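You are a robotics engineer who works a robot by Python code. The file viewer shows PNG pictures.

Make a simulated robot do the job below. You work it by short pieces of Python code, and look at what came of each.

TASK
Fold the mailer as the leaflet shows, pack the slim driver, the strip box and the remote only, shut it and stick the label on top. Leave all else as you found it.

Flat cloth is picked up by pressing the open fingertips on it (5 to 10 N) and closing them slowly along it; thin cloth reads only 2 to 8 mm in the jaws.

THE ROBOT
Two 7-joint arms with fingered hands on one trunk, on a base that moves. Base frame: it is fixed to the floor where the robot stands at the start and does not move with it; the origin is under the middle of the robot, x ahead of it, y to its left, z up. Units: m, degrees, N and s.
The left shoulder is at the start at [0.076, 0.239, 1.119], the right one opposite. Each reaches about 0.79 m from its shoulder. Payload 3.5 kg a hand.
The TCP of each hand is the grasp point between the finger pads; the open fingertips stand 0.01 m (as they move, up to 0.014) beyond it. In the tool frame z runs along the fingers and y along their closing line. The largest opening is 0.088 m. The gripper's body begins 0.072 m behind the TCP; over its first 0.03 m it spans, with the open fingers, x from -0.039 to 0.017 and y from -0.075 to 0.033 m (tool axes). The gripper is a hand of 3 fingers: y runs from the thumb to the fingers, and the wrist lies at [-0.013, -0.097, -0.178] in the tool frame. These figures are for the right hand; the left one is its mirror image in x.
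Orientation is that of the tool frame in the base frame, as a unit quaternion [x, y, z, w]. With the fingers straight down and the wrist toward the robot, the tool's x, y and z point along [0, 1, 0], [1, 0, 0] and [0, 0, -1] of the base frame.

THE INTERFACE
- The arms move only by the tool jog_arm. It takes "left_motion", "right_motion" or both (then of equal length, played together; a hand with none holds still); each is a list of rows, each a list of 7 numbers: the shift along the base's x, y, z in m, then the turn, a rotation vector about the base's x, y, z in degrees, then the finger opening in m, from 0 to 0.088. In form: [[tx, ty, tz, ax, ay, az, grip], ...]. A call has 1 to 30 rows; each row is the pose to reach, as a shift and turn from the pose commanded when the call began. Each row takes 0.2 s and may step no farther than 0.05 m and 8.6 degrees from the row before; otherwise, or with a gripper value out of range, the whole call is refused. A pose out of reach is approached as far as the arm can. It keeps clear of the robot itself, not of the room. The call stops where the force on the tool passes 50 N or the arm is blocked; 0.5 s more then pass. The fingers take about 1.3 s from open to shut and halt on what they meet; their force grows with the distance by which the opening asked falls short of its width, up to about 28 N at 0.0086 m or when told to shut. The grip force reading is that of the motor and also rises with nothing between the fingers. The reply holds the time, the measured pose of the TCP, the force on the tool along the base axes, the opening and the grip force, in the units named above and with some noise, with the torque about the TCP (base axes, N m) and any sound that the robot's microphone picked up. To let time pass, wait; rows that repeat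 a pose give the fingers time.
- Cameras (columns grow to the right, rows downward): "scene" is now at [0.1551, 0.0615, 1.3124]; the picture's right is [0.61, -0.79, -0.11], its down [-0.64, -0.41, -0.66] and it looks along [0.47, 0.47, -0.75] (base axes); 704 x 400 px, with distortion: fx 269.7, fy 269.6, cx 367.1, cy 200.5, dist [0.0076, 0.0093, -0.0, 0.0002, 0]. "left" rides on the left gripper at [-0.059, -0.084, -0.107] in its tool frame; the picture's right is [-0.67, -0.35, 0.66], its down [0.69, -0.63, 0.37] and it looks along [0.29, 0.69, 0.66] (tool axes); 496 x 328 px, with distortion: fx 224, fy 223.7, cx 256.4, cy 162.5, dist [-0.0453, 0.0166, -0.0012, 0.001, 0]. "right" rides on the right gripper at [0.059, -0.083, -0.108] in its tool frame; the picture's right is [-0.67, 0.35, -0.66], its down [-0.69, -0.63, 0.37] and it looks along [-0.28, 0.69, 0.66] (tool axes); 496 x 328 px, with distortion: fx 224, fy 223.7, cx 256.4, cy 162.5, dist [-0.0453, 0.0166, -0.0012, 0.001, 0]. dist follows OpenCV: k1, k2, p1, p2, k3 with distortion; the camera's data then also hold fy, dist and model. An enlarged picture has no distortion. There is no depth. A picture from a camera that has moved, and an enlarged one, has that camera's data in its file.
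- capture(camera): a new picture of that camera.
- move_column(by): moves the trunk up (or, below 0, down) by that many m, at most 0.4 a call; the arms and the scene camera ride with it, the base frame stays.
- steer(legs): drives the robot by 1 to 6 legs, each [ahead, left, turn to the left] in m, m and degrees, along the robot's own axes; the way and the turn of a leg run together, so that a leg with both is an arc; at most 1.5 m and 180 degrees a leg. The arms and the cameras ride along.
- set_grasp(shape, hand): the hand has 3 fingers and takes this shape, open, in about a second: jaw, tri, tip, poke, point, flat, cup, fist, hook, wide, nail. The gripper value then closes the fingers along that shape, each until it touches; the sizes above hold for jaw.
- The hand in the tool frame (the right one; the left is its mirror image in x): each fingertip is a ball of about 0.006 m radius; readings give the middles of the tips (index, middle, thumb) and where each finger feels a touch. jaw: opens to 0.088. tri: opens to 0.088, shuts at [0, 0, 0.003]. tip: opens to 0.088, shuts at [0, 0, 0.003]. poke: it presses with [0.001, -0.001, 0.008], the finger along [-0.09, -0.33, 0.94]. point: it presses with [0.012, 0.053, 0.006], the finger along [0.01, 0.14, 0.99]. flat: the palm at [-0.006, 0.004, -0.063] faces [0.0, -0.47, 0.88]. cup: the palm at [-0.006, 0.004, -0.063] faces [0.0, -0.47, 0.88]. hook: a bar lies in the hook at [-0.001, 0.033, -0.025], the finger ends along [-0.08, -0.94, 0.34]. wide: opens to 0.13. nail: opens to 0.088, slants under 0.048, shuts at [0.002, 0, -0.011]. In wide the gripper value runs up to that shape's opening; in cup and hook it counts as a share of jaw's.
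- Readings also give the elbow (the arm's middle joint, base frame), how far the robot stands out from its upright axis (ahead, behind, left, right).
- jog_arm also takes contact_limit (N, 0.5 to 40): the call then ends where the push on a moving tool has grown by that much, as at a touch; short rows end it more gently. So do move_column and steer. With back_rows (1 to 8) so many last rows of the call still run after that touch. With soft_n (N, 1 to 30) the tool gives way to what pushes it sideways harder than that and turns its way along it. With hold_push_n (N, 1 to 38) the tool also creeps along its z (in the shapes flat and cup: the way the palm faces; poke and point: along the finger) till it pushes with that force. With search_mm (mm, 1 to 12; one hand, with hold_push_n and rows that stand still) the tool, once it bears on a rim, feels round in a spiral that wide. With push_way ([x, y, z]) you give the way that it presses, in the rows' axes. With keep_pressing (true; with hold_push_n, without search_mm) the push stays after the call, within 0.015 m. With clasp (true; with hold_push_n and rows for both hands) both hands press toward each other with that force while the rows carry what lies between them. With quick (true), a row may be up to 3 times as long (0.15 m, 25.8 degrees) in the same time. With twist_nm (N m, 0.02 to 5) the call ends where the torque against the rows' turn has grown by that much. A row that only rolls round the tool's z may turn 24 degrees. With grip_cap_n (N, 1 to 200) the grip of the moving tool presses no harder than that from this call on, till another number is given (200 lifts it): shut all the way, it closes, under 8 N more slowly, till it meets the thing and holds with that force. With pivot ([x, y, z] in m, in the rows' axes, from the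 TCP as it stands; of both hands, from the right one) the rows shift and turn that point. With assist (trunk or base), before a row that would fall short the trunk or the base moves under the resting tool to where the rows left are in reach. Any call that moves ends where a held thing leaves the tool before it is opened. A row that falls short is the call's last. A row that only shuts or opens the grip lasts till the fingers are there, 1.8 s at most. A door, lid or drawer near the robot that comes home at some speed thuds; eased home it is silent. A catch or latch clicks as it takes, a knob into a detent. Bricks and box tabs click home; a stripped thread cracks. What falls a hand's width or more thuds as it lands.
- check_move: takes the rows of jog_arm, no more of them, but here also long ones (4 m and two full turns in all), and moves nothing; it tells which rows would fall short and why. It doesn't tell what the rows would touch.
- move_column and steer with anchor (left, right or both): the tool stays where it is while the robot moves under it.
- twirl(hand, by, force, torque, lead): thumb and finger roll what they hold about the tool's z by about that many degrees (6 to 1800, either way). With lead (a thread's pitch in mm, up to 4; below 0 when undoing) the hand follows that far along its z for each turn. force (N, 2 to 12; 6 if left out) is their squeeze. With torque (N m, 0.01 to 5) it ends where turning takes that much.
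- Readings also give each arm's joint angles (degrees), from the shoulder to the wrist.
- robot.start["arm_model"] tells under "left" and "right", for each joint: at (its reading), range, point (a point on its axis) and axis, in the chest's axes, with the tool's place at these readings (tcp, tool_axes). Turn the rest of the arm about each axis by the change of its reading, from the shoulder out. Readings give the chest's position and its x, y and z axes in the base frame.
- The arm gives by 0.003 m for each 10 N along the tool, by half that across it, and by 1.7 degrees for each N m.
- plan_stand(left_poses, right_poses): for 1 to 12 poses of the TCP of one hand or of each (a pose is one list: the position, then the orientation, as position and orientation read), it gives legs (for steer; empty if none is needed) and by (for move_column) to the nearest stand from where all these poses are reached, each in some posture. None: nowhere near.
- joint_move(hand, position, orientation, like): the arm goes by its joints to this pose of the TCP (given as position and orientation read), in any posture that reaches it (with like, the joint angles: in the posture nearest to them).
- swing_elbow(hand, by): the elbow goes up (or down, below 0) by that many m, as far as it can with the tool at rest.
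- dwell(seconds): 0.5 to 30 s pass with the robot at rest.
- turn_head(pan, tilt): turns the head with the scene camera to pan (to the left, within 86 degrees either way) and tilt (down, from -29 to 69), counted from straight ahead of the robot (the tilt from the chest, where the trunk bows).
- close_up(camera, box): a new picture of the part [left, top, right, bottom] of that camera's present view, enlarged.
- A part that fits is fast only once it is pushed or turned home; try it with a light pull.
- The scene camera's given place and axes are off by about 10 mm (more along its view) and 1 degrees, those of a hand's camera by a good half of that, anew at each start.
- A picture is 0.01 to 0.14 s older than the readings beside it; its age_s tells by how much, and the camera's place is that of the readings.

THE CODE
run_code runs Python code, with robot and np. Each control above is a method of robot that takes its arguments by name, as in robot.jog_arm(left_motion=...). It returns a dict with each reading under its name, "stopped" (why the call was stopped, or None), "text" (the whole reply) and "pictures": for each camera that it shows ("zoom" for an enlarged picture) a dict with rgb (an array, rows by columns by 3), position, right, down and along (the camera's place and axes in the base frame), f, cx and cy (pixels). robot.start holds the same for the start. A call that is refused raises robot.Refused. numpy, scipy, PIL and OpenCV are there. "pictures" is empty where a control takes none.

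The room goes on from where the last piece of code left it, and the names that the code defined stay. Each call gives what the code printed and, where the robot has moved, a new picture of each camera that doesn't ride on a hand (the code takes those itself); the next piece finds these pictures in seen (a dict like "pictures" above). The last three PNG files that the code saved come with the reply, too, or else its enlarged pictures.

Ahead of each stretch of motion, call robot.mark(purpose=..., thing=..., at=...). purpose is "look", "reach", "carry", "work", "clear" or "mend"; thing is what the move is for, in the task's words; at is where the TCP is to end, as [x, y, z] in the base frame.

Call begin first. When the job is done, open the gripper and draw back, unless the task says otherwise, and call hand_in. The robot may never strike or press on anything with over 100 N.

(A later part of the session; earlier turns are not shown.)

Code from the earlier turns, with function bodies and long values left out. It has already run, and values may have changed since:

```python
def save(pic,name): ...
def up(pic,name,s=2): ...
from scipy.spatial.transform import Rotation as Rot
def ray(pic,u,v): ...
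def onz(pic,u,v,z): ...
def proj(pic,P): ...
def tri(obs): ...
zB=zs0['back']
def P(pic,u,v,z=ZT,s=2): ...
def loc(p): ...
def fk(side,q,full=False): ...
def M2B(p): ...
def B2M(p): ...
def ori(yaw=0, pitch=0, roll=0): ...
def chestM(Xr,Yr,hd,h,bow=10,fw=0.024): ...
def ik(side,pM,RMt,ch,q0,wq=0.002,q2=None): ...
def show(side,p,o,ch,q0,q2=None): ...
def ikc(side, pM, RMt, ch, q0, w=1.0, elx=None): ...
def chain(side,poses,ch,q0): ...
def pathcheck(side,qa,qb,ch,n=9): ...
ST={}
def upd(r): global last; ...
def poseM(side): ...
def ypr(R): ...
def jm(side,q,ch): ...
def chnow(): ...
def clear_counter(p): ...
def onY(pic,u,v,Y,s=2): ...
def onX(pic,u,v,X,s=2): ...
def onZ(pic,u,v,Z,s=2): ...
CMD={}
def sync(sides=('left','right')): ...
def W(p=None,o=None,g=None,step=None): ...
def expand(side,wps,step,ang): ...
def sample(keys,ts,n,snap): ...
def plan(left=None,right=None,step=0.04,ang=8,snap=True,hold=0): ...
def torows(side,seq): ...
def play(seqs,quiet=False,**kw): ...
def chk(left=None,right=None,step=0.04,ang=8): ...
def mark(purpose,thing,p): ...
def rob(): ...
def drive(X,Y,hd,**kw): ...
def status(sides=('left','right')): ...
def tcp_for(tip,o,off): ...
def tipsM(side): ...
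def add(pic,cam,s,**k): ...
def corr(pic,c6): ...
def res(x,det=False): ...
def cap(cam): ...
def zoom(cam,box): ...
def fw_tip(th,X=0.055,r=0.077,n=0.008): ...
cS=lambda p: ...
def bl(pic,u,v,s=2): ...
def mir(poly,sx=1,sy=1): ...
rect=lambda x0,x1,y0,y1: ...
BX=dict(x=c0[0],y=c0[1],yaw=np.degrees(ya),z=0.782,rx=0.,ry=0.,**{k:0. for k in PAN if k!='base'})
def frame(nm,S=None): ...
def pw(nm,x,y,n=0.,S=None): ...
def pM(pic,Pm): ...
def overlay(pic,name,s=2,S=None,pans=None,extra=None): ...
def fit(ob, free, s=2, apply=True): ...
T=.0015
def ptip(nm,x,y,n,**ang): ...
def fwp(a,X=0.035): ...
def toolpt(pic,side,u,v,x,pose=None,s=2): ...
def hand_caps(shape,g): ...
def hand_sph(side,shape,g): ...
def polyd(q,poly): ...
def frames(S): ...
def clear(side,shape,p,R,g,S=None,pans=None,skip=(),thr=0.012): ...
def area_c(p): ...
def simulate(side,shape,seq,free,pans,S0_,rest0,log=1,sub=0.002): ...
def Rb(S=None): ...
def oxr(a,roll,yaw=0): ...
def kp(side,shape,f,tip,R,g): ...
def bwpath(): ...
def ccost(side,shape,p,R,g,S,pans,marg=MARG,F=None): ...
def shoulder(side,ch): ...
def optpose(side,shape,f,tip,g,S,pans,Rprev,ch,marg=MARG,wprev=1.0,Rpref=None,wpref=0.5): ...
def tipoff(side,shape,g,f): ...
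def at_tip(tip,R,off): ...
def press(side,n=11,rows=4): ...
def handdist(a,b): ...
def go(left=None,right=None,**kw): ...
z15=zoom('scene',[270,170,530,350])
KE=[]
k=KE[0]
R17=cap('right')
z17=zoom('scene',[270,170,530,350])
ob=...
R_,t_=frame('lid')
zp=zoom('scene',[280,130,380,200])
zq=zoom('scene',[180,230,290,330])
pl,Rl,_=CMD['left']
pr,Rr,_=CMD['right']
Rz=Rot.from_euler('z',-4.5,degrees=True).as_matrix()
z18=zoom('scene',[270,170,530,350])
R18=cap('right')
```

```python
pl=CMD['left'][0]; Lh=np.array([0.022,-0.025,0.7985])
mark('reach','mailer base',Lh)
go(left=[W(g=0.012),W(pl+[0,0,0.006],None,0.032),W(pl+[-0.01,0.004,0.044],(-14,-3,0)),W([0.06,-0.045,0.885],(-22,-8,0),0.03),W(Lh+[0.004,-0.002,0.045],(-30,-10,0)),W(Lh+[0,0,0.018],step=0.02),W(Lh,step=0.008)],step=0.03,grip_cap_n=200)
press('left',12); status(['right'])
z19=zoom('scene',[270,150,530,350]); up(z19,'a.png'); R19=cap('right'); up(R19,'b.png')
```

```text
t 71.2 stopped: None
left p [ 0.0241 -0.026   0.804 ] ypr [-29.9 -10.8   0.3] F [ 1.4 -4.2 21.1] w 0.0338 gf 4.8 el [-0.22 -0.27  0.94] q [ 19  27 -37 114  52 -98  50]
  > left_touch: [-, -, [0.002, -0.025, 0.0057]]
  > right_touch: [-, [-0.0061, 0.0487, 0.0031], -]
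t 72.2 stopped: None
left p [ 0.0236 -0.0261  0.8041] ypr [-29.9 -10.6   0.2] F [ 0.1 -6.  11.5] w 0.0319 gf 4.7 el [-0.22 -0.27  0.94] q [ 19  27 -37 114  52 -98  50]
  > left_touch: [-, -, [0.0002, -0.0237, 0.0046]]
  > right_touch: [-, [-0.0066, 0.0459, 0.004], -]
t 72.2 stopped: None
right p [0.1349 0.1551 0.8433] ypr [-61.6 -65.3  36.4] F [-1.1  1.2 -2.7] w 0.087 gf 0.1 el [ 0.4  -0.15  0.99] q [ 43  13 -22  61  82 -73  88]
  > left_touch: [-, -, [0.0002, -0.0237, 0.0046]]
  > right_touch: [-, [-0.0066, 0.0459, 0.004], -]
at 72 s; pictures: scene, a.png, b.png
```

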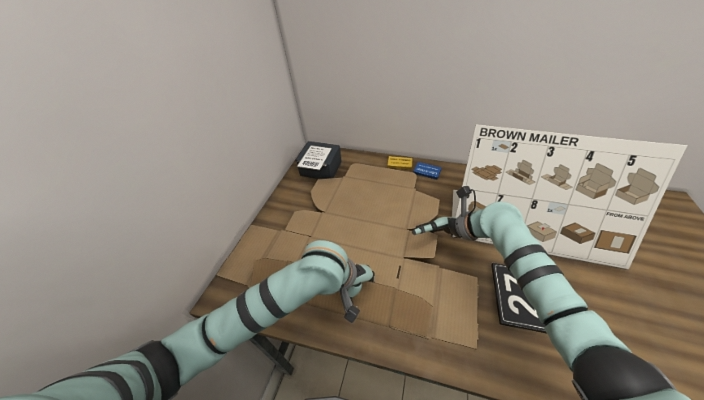

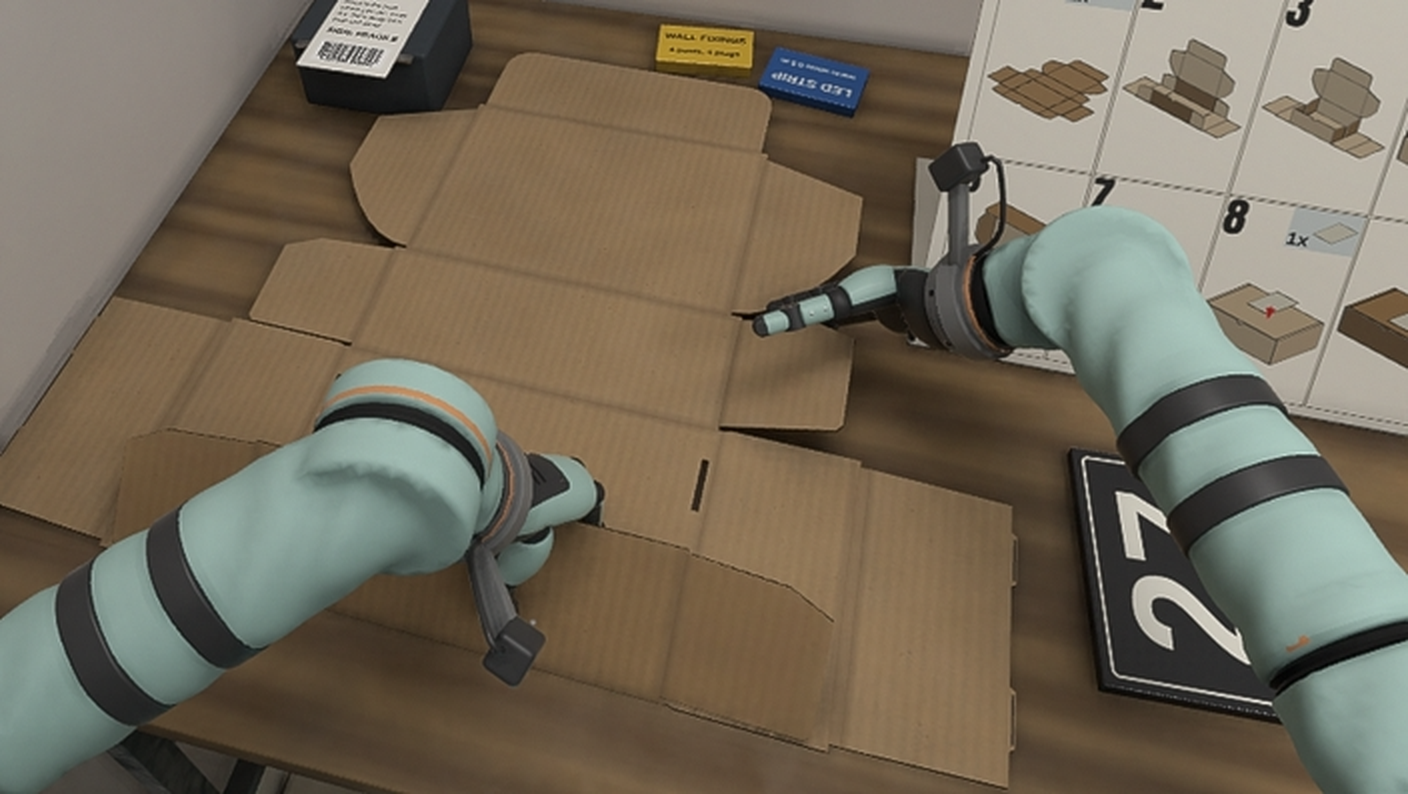

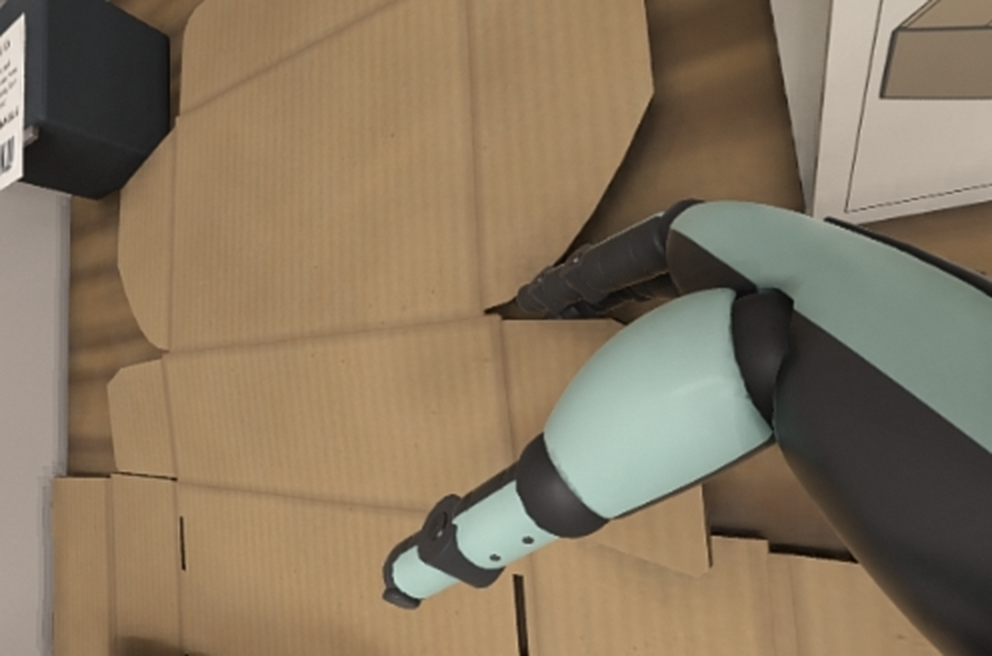

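```python
ob=[(z19,'iR',(.313,.0805,T),(1012,507)),(z19,'iR',(.313,-.0805,T),(1008,786)),(z19,'sR',(.2205,.0875,T),(861,461)),(z19,'sL',(-.2205,.0875,T),(232,318)),(z19,'iL',(-.313,.0805,T),(113,297)),(z19,'base',(.127,.0635,T),(705,460)),(z19,'base',(.127,.029,T),(695,510)),
(z19,'lid',(.1227,.343,T),(767,155)),(z19,'lid',(-.1227,.343,T),(481,104)),(z19,'wL',(-.2,.248,T),(350,166)),(z19,'wR',(.2,.309,T),(862,198)),(z19,'eFR',(.212,-.157),(834,622)),(z19,'eFR',(.187,-.169),(793,586)),(z19,'fw',(.13,-.1735),(690,549)),(z19,'lid',(.1227,.175,T),(732,312)),(z19,'base',(.131,.089,T),(720,429)),(z19,'eBR',(.208,.091,T),(839,429)),
(R19,'lid',(.1227,.175,T),(485,311)),(R19,'wR',(.2,.248,T),(653,92)),(R19,'base',(-.127,.0635,T),(182,517)),(R19,'base',(-.127,.029,T),(184,570)),(R19,'base',(.127,.0635,T),(518,576)),(R19,'lid',(-.1227,.343,T),(176,117)),(R19,'iL',(-.313,.0805,T),(54,477)),(R19,'eBR',(.208,.091,T),(703,577))]
BX.update(z=0.783,rx=0,ry=0,bw=5,wR=0,lid=0,fw=150,eBR=20,yaw=-2,sL=0,sR=0)
fit(ob,['x','y','z','yaw','rx','ry','fw','bw','lid','wR','eBR'])
R_,t_=frame('eBR'); print('R tips in ear frame',(tipsM('right')-t_)@R_)
R_,t_=frame('fw'); print('L tips in fw frame',(tipsM('left')-t_)@R_, tipsM('left'))
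print('left flap',pw('iL',-.3165,-.06),pw('iL',-.3165,.06),pw('iL',-.313,-.08))
overlay(z19,'a.png'); L19=cap('left'); overlay(L19,'b.png',pans=['fw','base'],extra=list(tipsM('left')))
```

```text
{'x': -0.0224, 'y': 0.0211, 'z': 0.7837, 'yaw': -2.75, 'rx': 3.138, 'ry': 0.3623, 'fw': 143.6846, 'bw': 3.0613, 'lid': -7.8731, 'wR': 5.2885, 'eBR': 22.1893} res mm [-1.  -1.1 -1.1  0.5 -0.9 -0.4  1.6 -0.5  1.4  1.4  1.8 -0.   1.4 -0.3
 -0.4  1.5 -1.9  1.1 -0.6 -2.7 -0.7 -0.9  0.3 -1.3 -0.4  0.   0.8  1.8
 -0.   1.5  0.7 -1.6 -0.9 -0.   0.4  2.6  1.5  0.3 -2.5  0.7 -1.  -0.9
  1.9  0.7 -1.   0.7  0.8 -1.2  0.3 -0.1]
R tips in ear frame [[ 0.1526  0.1795  0.0037]
 [ 0.1553  0.1689 -0.0048]
 [ 0.1776  0.1173  0.0766]]
L tips in fw frame [[ 0.059  -0.1411  0.0184]
 [ 0.0481 -0.1481  0.0259]
 [ 0.037  -0.1199 -0.0105]] [[ 0.0349 -0.0165  0.7982]
 [ 0.0245 -0.0059  0.7969]
 [ 0.0113 -0.0502  0.8071]]
left flap [-0.3415 -0.0236  0.7824] [-0.3357  0.0961  0.789 ] [-0.3389 -0.0437  0.7813]
at 72 s; pictures: a.png, b.png
```

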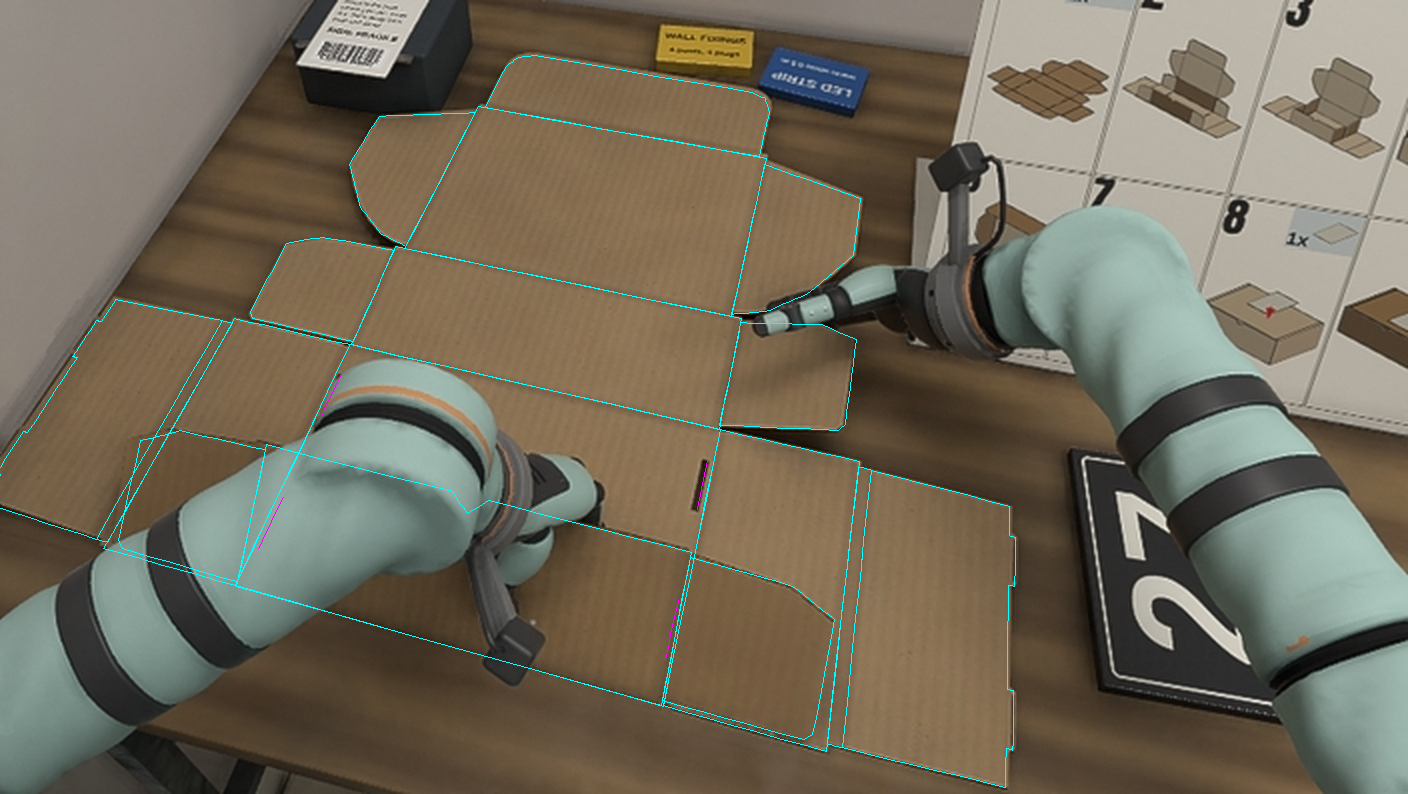

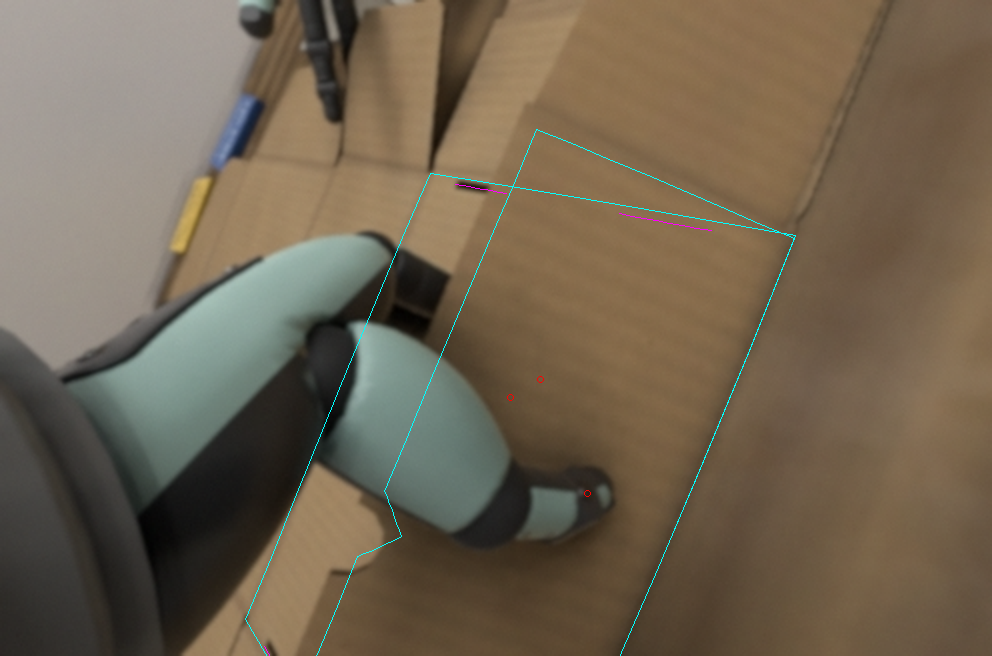

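```python
pr,Rr,_=CMD['right']; pl,Rl,_=CMD['left']
SF=dict(BX); SF.update(z=0.782,rx=0,ry=0,bw=0,lid=0,wR=0,eBR=3,fw=96)
r1=(pr+[0.008,0.004,-0.009],Rr,0.088); r2=(pr+[0.02,0.016,-0.009],Rr,0.088)
r3=kp('right','jaw','i',pw('base',0.18,0.19,0.03,SF),oxr(-38,45),0.088); r4=kp('right','jaw','i',np.array([0.178,0.185,0.862]),oxr(-40,50),0.088)
for k in (r1,r2,r3,r4): print(clear('right','jaw',*k,SF,thr=0.02))
pLp=pw('fw',0.108,-0.148,0,SF); oLp=(SF['yaw']-4,-4,0); print(pLp)
mark('mend','mailer front wall',pLp)
go(right=[W(*r1),W(*r2)],step=0.008)
go(left=[W(pl+[0,-0.012,0.006],step=0.008),W(pl+[0.002,-0.028,0.018],(-24,-8,0),0.036,step=0.012),W(pl+[0.012,-0.036,0.034],(-14,-5,0)),W(pLp,oLp)],right=[W(*r3),W(*r4)],step=0.02,hold=2)
z20=zoom('scene',[270,150,530,350]); L20=cap('left'); overlay(z20,'a.png',S=SF); overlay(L20,'b.png',S=SF,pans=['fw','base'],extra=list(tipsM('left')))
```

```text
{('mid', 'wR'): 18.9, ('itip', 'wR'): 12.7, ('mtip', 'wR'): 14.2, ('index', 'wR'): 16.2, ('mid', 'eBR'): 5.3, ('itip', 'eBR'): 13.6, ('mtip', 'eBR'): 1.5, ('index', 'eBR'): 19.0, ('mid', 'table'): 7.0, ('itip', 'table'): 14.1, ('mtip', 'table'): 5.8, ('index', 'table'): 15.9}
{('mid', 'wR'): 17.2, ('itip', 'wR'): 11.9, ('mtip', 'wR'): 12.1, ('index', 'wR'): 15.8, ('mid', 'eBR'): 15.9, ('mtip', 'eBR'): 10.0, ('mid', 'table'): 7.0, ('itip', 'table'): 14.1, ('mtip', 'table'): 5.8, ('index', 'table'): 15.9, ('palm', 'LEAF'): 19.4}
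{('mtip', 'eBR'): 16.8, ('mtip', 'table'): 17.5}
{}
[ 0.0815 -0.0655  0.8419]
t 73.6 stopped: None
right p [0.1546 0.1712 0.8361] ypr [-61.5 -65.2  36.5] F [ 0.4 -0.3  0.1] w 0.0872 gf 0.0 el [ 0.4  -0.14  1.  ] q [ 45  14 -20  54  85 -72  81]
  > left_touch: [[-0.0111, 0.0216, -0.0441], -, [-0.0001, -0.0243, 0.006]]
t 75.9 stopped: None
left p [ 0.0816 -0.0647  0.8387] ypr [-6.7 -3.7  0. ] F [ 0.9 -0.7 -0.8] w 0.0364 gf 0.1 el [-0.15 -0.31  0.91] q [  11   11  -44  123   29 -116   78]
right p [0.1837 0.1456 0.8921] ypr [-40.5 -52.5  35.9] F [-0.  -0.3 -0.5] w 0.0872 gf 0.0 el [ 0.43 -0.14  1.01] q [ 46  22 -22  70  90 -89  86]
at 76 s; pictures: scene, a.png, b.png
```

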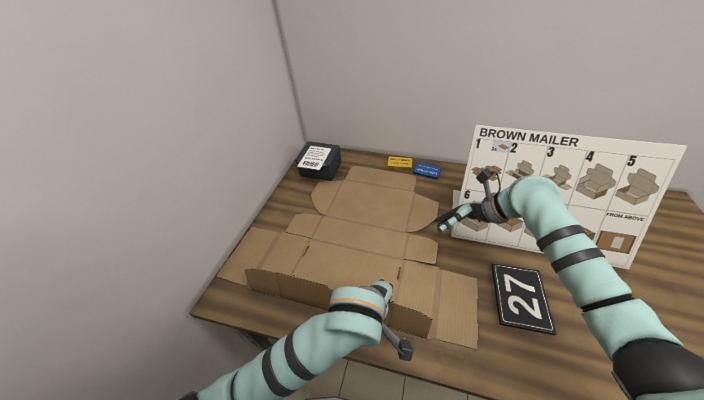

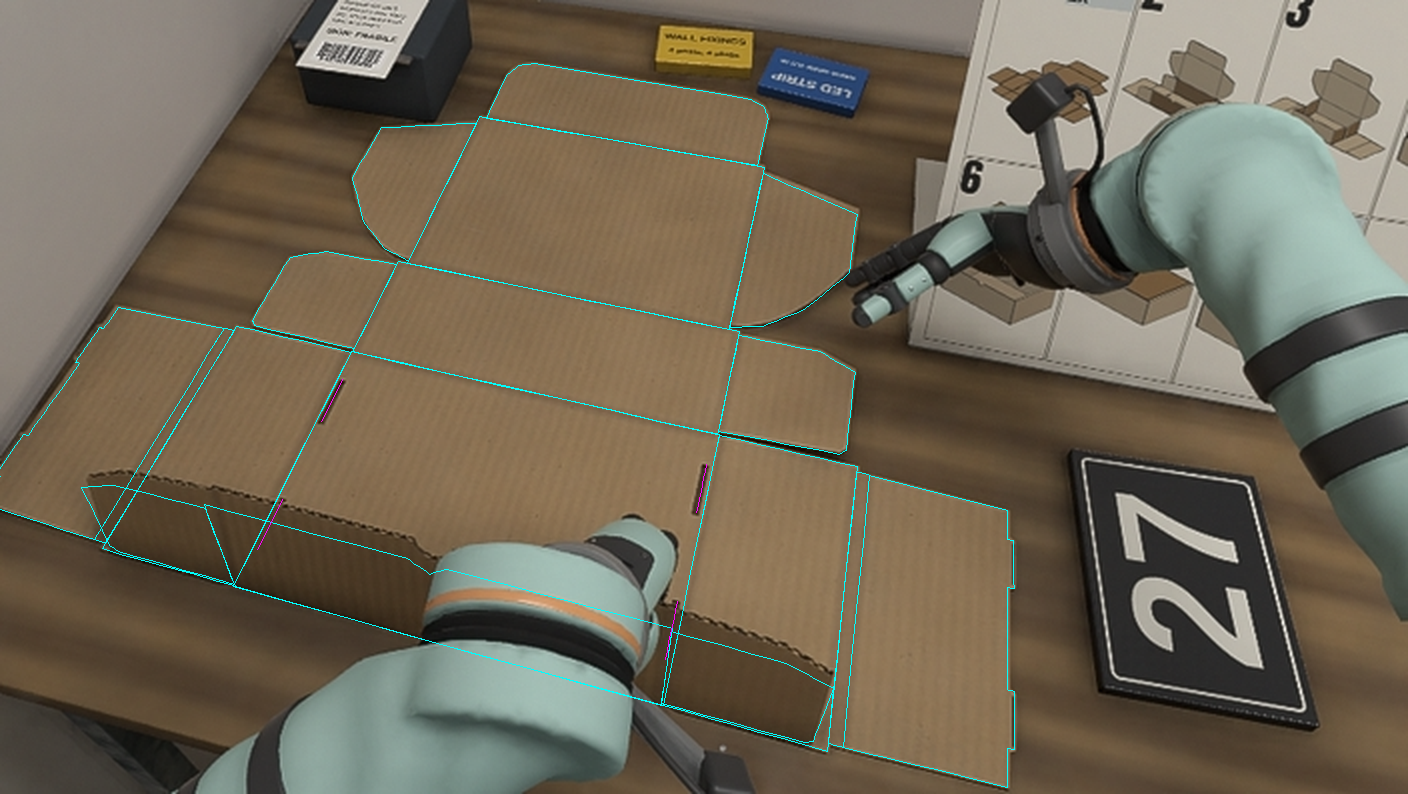

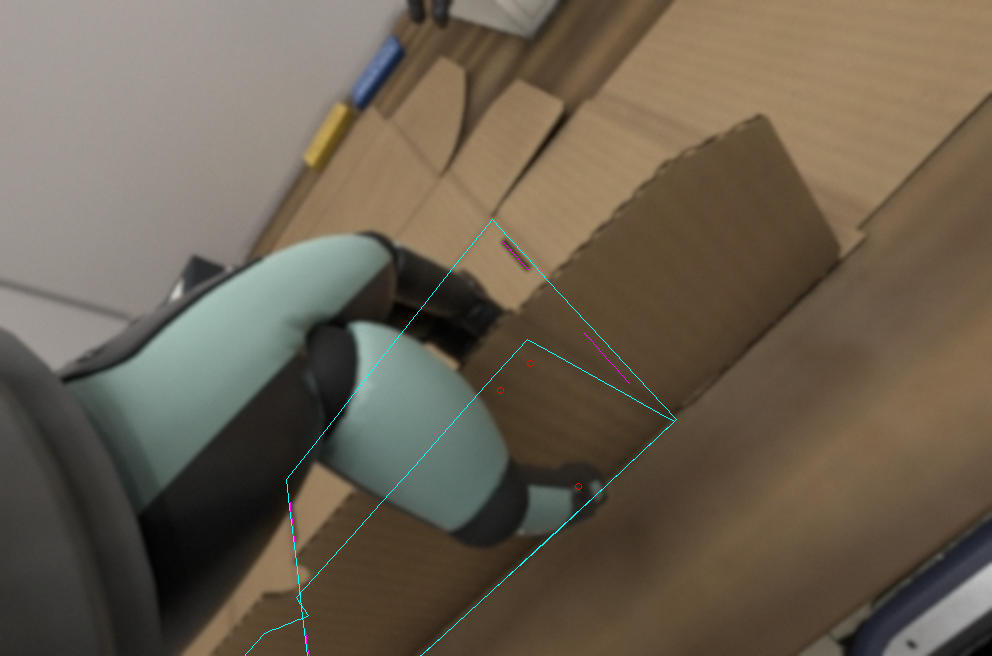

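```python
pl=CMD['left'][0]
go(left=[W(pl+[0,0.005,0.0],None,0.0)],hold=4,grip_cap_n=14)
pl=CMD['left'][0]
mark('mend','mailer',[0.110,-0.092,0.908])
go(left=[W(pl+[0.010,-0.012,0.014]),W([0.108,-0.092,0.875],(-4,-4,0)),W([0.108,-0.092,0.908])],step=0.012,hold=2)
z21=zoom('scene',[270,150,530,350]); R21=cap('right'); up(z21,'a.png'); up(R21,'b.png')
```

```text
t 77.5 stopped: None
left p [ 0.0826 -0.0597  0.8388] ypr [-6.8 -3.9  0.1] F [-0.6 -0.1  0.6] w 0.0 gf 2.7 el [-0.15 -0.31  0.91] q [  12   11  -43  123   30 -116   78]
  > left_touch: [[-0.0051, -0.0007, 0.0041], [0.0099, -0.0025, 0.0028], [-0.0003, -0.0049, 0.0028]]
t 79.6 stopped: None
left p [ 0.1073 -0.0926  0.908 ] ypr [-4.2 -3.8 -0.3] F [-0.1 -0.2 -1.2] w 0.0 gf 14.5 el [-0.08 -0.32  0.91] q [  10   -2  -44  131   34 -141   87]
  > left_touch: [[-0.0018, -0.0022, 0.0032], [0.0077, -0.0019, 0.0034], [0.001, -0.0049, 0.0033]]
at 80 s; pictures: scene, a.png, b.png
```

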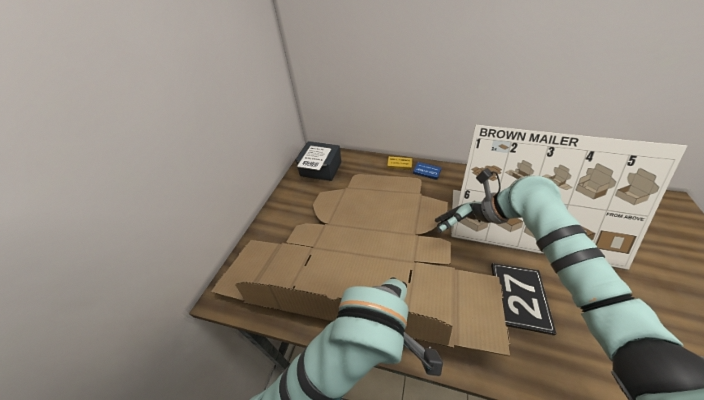

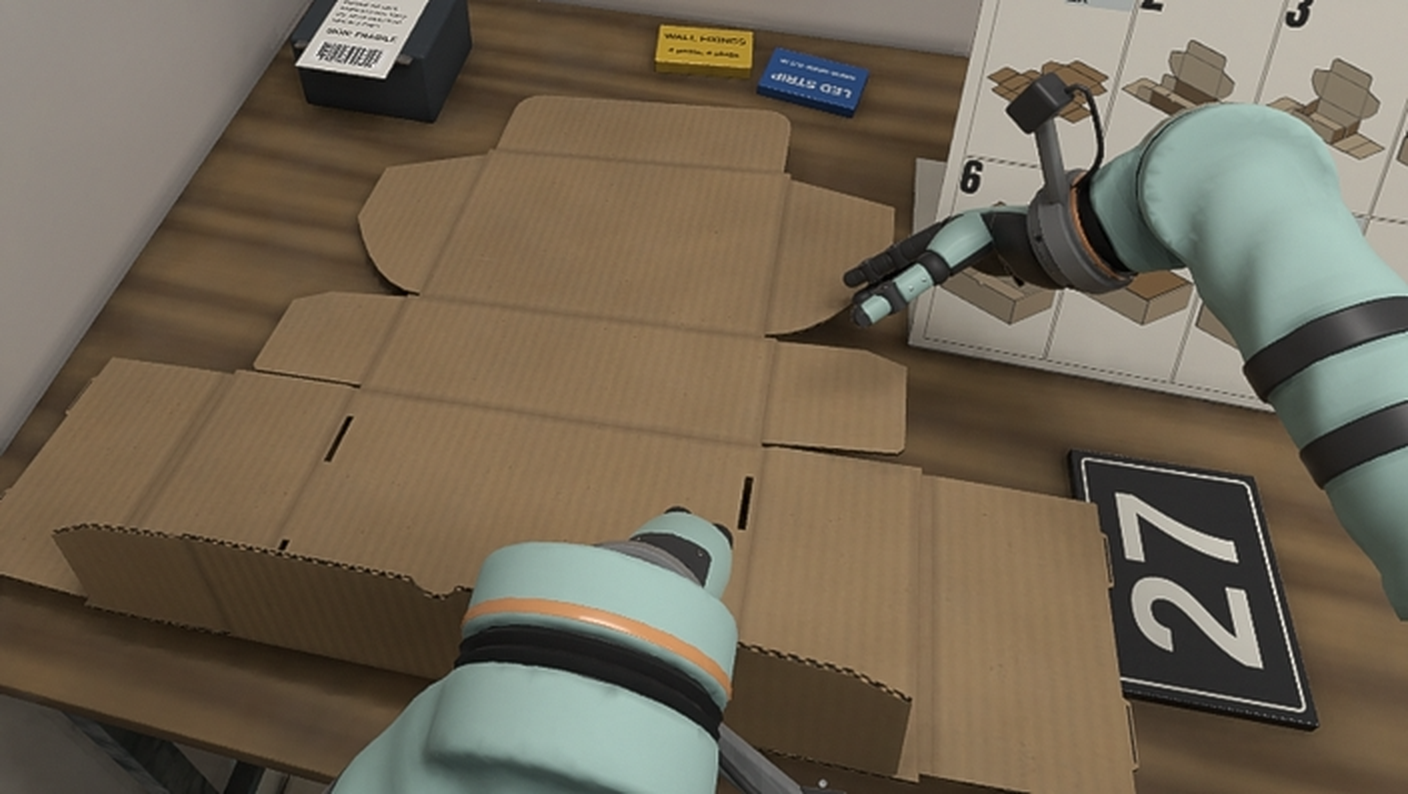

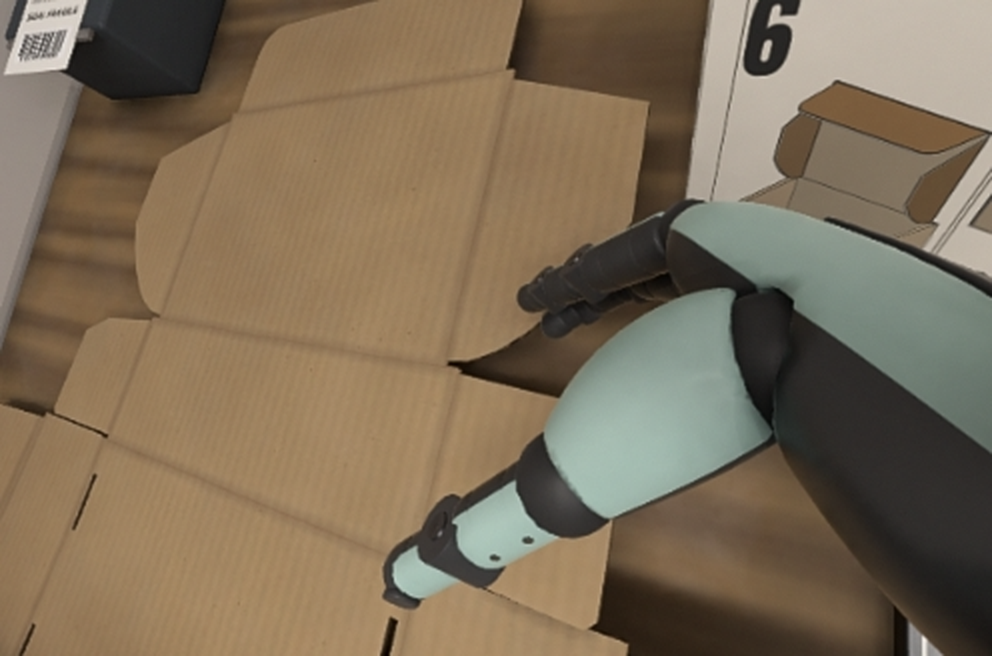

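```python
ob=[(z21,'iR',(.313,.0805,T),(1095,504)),(z21,'sR',(.2205,.0875,T),(920,467)),(z21,'sL',(-.2205,.0875,T),(237,370)),(z21,'iL',(-.313,.0805,T),(112,358)),(z21,'base',(.127,.0635,T),(749,478)),(z21,'base',(.127,.029,T),(743,528)),(z21,'base',(-.127,.0635,T),(350,417)),(z21,'base',(-.127,.029,T),(328,461)),
(z21,'lid',(.1227,.343,T),(791,175)),(z21,'lid',(-.1227,.343,T),(490,150)),(z21,'wL',(-.2,.248,T),(358,216)),(z21,'wR',(.2,.309,T),(894,208)),(z21,'eFR',(.212,-.157),(911,699)),(z21,'eFL',(-.212,-.157),(53,533)),(z21,'fw',(-.011,-.1735),(411,579)),(z21,'lid',(.1227,.175,T),(765,335)),(z21,'base',(.131,.089,T),(762,443)),(z21,'eBR',(.212,.157,T),(906,367)),
(R21,'lid',(.1227,.175,T),(448,362)),(R21,'wR',(.2,.309,T),(649,102)),(R21,'lid',(.1227,.343,T),(514,70)),(R21,'base',(-.127,.0635,T),(95,475)),(R21,'base',(-.127,.029,T),(75,529)),(R21,'base',(.127,.0635,T),(393,620)),(R21,'lid',(-.1227,.343,T),(233,114)),(R21,'eBR',(.208,.091,T),(591,626)),(R21,'sR',(.2205,.0875,T),(627,643))]
BX.update(z=0.825,rx=-7,ry=-5,bw=3,wR=3,lid=0,fw=100,eBR=5,yaw=0,x=0,y=-0.02)
fit(ob,['x','y','z','yaw','rx','ry','fw','bw','lid','wR','eBR'])
print('corner',pw('lid',.1227,.19),'wing',pw('wR',.172,.205),'ear',pw('eBR',.187,.169))
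chN=chnow()
def oyz(y,z):
    z=np.array(z,float); z/=np.linalg.norm(z); y=np.array(y,float); y-=z*(y@z); y/=np.linalg.norm(y); return np.stack([np.cross(y,z),y,z],1)
def tipz(X,Y,z):
    p=pw('lid',X,Y,0); p[2]=z; return p
KE=[kp('right','jaw','i',tipz(0.192,0.196,0.84),oyz((0,.72,-.7),(-.8,-.4,-.42)),0.088),
    kp('right','jaw','i',tipz(0.188,0.196,0.812),oyz((0,.62,-.78),(-.9,-.32,-.26)),0.088),
    kp('right','jaw','i',tipz(0.170,0.196,0.799),oyz((0,.5,-.87),(-.97,-.18,-.10)),0.088),
    kp('right','jaw','i',tipz(0.135,0.197,0.797),oyz((0,.42,-.9),(-1,-.08,-.04)),0.088),
    kp('right','jaw','i',tipz(0.104,0.197,0.797),oyz((0,.42,-.9),(-1,-.05,-.02)),0.088)]
q=np.array(ST['right_joint angles'])
for k in KE:
    q,e,er,el,wr=ik('right',k[0],k[1],chN,q); print(q.round(0),round(e,3),wr.round(2),clear('right','jaw',*k,thr=0.015))
```

```text
{'x': 0.006, 'y': -0.0173, 'z': 0.832, 'yaw': -0.7829, 'rx': -6.7616, 'ry': -5.5983, 'fw': 91.8094, 'bw': 1.8914, 'lid': -0.4538, 'wR': 4.0994, 'eBR': 3.5437} res mm [-0.4 -0.7 -0.7  0.3  0.  -0.4  0.9  1.4  0.8 -0.8 -0.1 -0.4 -0.2 -0.6
 -0.5 -0.9 -1.4 -0.3 -1.9 -0.3 -0.7  0.1 -1.1 -0.9  1.5 -0.2  0.6 -0.6
  0.5  1.5 -0.3 -0.2  0.2 -0.1  0.1  0.5 -0.7  2.6  1.   0.6  1.8  0.7
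  0.7 -0.5 -0.5 -0.8  2.2  0.5  0.  -0.7 -0.6  0.5 -0.6  1.2]
corner [0.1325 0.17   0.825 ] wing [0.1815 0.1846 0.8319] ear [0.1956 0.1485 0.8366]
[ 44.  22. -20.  64.  95. -90.  81.] 0.0 [0.36 0.13 1.01] {}
[ 42.  19. -17.  57.  98. -85.  81.] 0.0 [0.37 0.13 0.96] {}
[ 41.  16. -15.  54.  99. -80.  87.] 0.0 [0.36 0.12 0.94] {('mid', 'table'): 2.5, ('itip', 'table'): 10.4, ('mtip', 'table'): 3.1, ('index', 'table'): 9.8}
[ 40.  13. -16.  55.  95. -74.  95.] 0.0 [0.33 0.11 0.93] {('thumb', 'eBR'): 7.6, ('palm', 'eBR'): 0.6, ('mid', 'table'): 0.4, ('itip', 'table'): 7.3, ('mtip', 'table'): 1.0, ('index', 'table'): 6.7}
[ 40.   9. -17.  55.  92. -69.  96.] 0.0 [0.3  0.11 0.93] {('index', 'wR'): 10.4, ('palm', 'wR'): 4.1, ('thumb', 'eBR'): 4.1, ('wrist', 'eBR'): 7.0, ('palm', 'eBR'): -13.1, ('mid', 'table'): 0.1, ('itip', 'table'): 7.0, ('mtip', 'table'): 0.7, ('index', 'table'): 6.4}
at 80 s; pictures: none, as the robot has not moved
```

```python
best=[]
for X in (0.116,0.124,0.132):
  for Y in (0.198,0.204,0.21,0.216):
    for yy in (0.15,0.3,0.45):
      for zy in (0.1,0.0,-0.1,-0.2):
        for zz in (0.799,0.806):
          k=kp('right','jaw','i',tipz(X,Y,zz),oyz((0,yy,-np.sqrt(1-yy*yy)),(-1,zy,-0.06)),0.088)
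          c=clear('right','jaw',*k,pans=['bw','lid','wR','eBR'],thr=0.03)
          lf=min([v for kk,v in c.items() if kk[1]=='LEAF']+[30]); m=min([v for kk,v in c.items() if kk[1] not in('LEAF',)])
          best.append((min(m,lf-12),X,Y,yy,zy,zz,lf))
for X in (0.116,0.124,0.132): print(sorted([b for b in best if b[1]==X],reverse=True)[:3])
```

```text
[(0.6, 0.116, 0.204, 0.3, -0.1, 0.806, 30), (0.6, 0.116, 0.204, 0.3, -0.1, 0.799, 30), (0.4, 0.116, 0.204, 0.45, -0.2, 0.799, 30)]
[(5.7, 0.124, 0.21, 0.15, 0.0, 0.799, 30), (5.0, 0.124, 0.204, 0.15, -0.1, 0.799, 30), (4.8, 0.124, 0.204, 0.3, -0.1, 0.806, 30)]
[(8.6, 0.132, 0.198, 0.3, -0.2, 0.806, 30), (8.2, 0.132, 0.204, 0.3, -0.1, 0.806, 30), (7.9, 0.132, 0.204, 0.45, -0.2, 0.806, 30)]
at 80 s; pictures: none, as the robot has not moved
```

```python
Rin=oyz((0,.3,-.954),(-1,-.1,-.06))
KE=[kp('right','jaw','i',tipz(0.192,0.196,0.84),oyz((0,.68,-.73),(-.83,-.38,-.38)),0.088),
    kp('right','jaw','i',tipz(0.186,0.196,0.814),oyz((0,.55,-.83),(-.93,-.28,-.22)),0.088),
    kp('right','jaw','i',tipz(0.165,0.199,0.803),oyz((0,.42,-.9),(-.98,-.17,-.10)),0.088),
    kp('right','jaw','i',tipz(0.124,0.204,0.803),Rin,0.088)]
for k in KE: print(clear('right','jaw',*k,thr=0.012))
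mark('reach','mailer back wall',KE[-1][0])
go(right=[W(*k) for k in KE],step=0.016,hold=1)
pl=CMD['left'][0]
mark('work','mailer',[pl[0]+0.003,pl[1]-0.008,0.841])
go(left=[W([pl[0]+0.003,pl[1]-0.008,0.841])],step=0.012,hold=2); status(['right'])
z22=zoom('scene',[270,150,530,350]); R22=cap('right'); up(z22,'a.png'); up(R22,'b.png')
```

```text
{}
{}
{('mid', 'table'): 7.5, ('mtip', 'table'): 8.1}
{('index', 'wR'): 7.1, ('palm', 'wR'): 7.1, ('palm', 'eBR'): 4.5, ('mid', 'table'): 8.4, ('mtip', 'table'): 9.0}
t 82.1 stopped: None
right p [0.1365 0.1633 0.8505] ypr [-83.  -86.7  17.5] F [-0.1 -0.2 -0.5] w 0.0872 gf 0.0 el [ 0.39 -0.13  1.  ] q [ 47  12 -19  49  98 -79 102]
  > left_touch: [[-0.0045, -0.0008, 0.004], [0.008, -0.002, 0.0025], [0.0008, -0.0041, 0.0016]]
t 83.9 stopped: None
left p [ 0.1102 -0.0993  0.841 ] ypr [-3.9 -3.5 -0.2] F [-0.4  1.8  0.7] w 0.0 gf 13.7 el [-0.13 -0.31  0.91] q [  11   10  -52  125   27 -123   91]
  > left_touch: [[-0.0052, -0.0004, 0.0043], [0.0088, -0.0022, 0.0026], [0.0, -0.0037, 0.0019]]
  > right_touch: [[0.0103, 0.0298, -0.0372], -, -]
t 83.9 stopped: None
right p [0.1365 0.1632 0.8504] ypr [-83.  -86.7  17.5] F [-0.3 -0.5 -0.8] w 0.0877 gf 0.1 el [ 0.39 -0.13  1.  ] q [ 47  12 -19  49  98 -79 102]
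  > left_touch: [[-0.0052, -0.0004, 0.0043], [0.0088, -0.0022, 0.0026], [0.0, -0.0037, 0.0019]]
  > right_touch: [[0.0103, 0.0298, -0.0372], -, -]
at 84 s; pictures: scene, a.png, b.png
```

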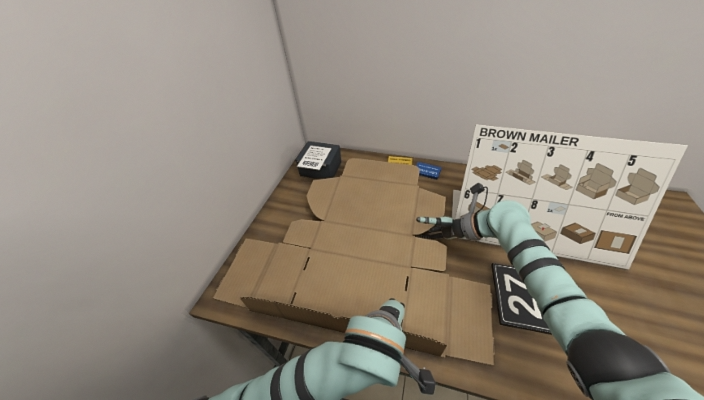

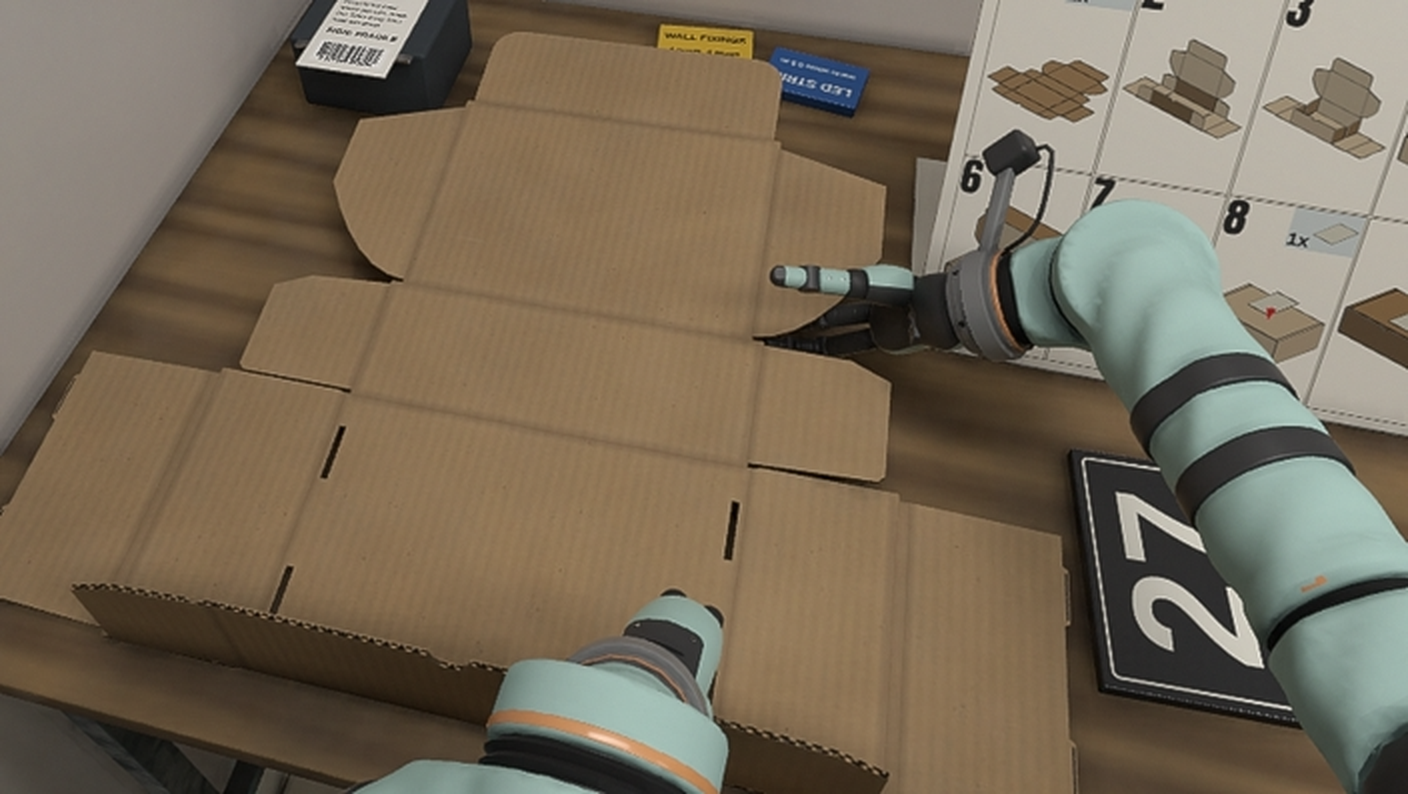

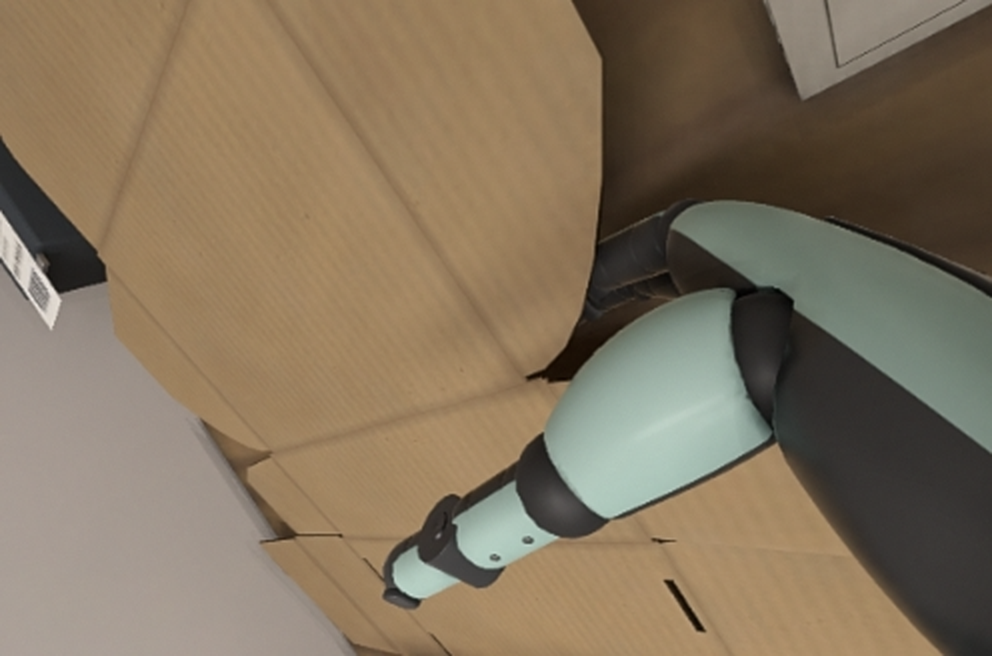

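```python
pl=CMD['left'][0]
mark('clear','mailer front wall',pl+[0,0,0.05])
go(left=[W(g=0.044)],hold=4,grip_cap_n=200)
if ST['left_width']>0.04 and 'left_touch' not in last['text']:
    go(left=[W(pl+[0,0,0.048]),W([0.06,-0.06,0.892],(-20,-8,0),0.03),W([0.022,-0.036,0.875],(-30,-10,0))],step=0.025)
z23=zoom('scene',[270,150,530,360]); L23=cap('left'); up(z23,'a.png'); up(L23,'b.png')
```

```text
t 87.2 stopped: None
left p [ 0.1107 -0.0995  0.8407] ypr [-4.1 -3.7 -0.2] F [ 1.  -0.5 -0.1] w 0.043 gf 0.0 el [-0.13 -0.31  0.91] q [  11   10  -52  125   27 -123   91]
  > right_touch: [[0.011, 0.0322, -0.035], -, -]
t 89.2 stopped: None
left p [ 0.0205 -0.0378  0.8762] ypr [-30.   -9.9  -0.1] F [-0.3  0.8 -0.3] w 0.0302 gf 0.1 el [-0.21 -0.27  0.93] q [  19   23  -29  126   64 -119   57]
  > left_touch: [-, -, [-0.0035, -0.0253, 0.0092]]
  > right_touch: [-, [-0.0082, 0.0454, 0.0047], -]
at 89 s; pictures: scene, a.png, b.png
```

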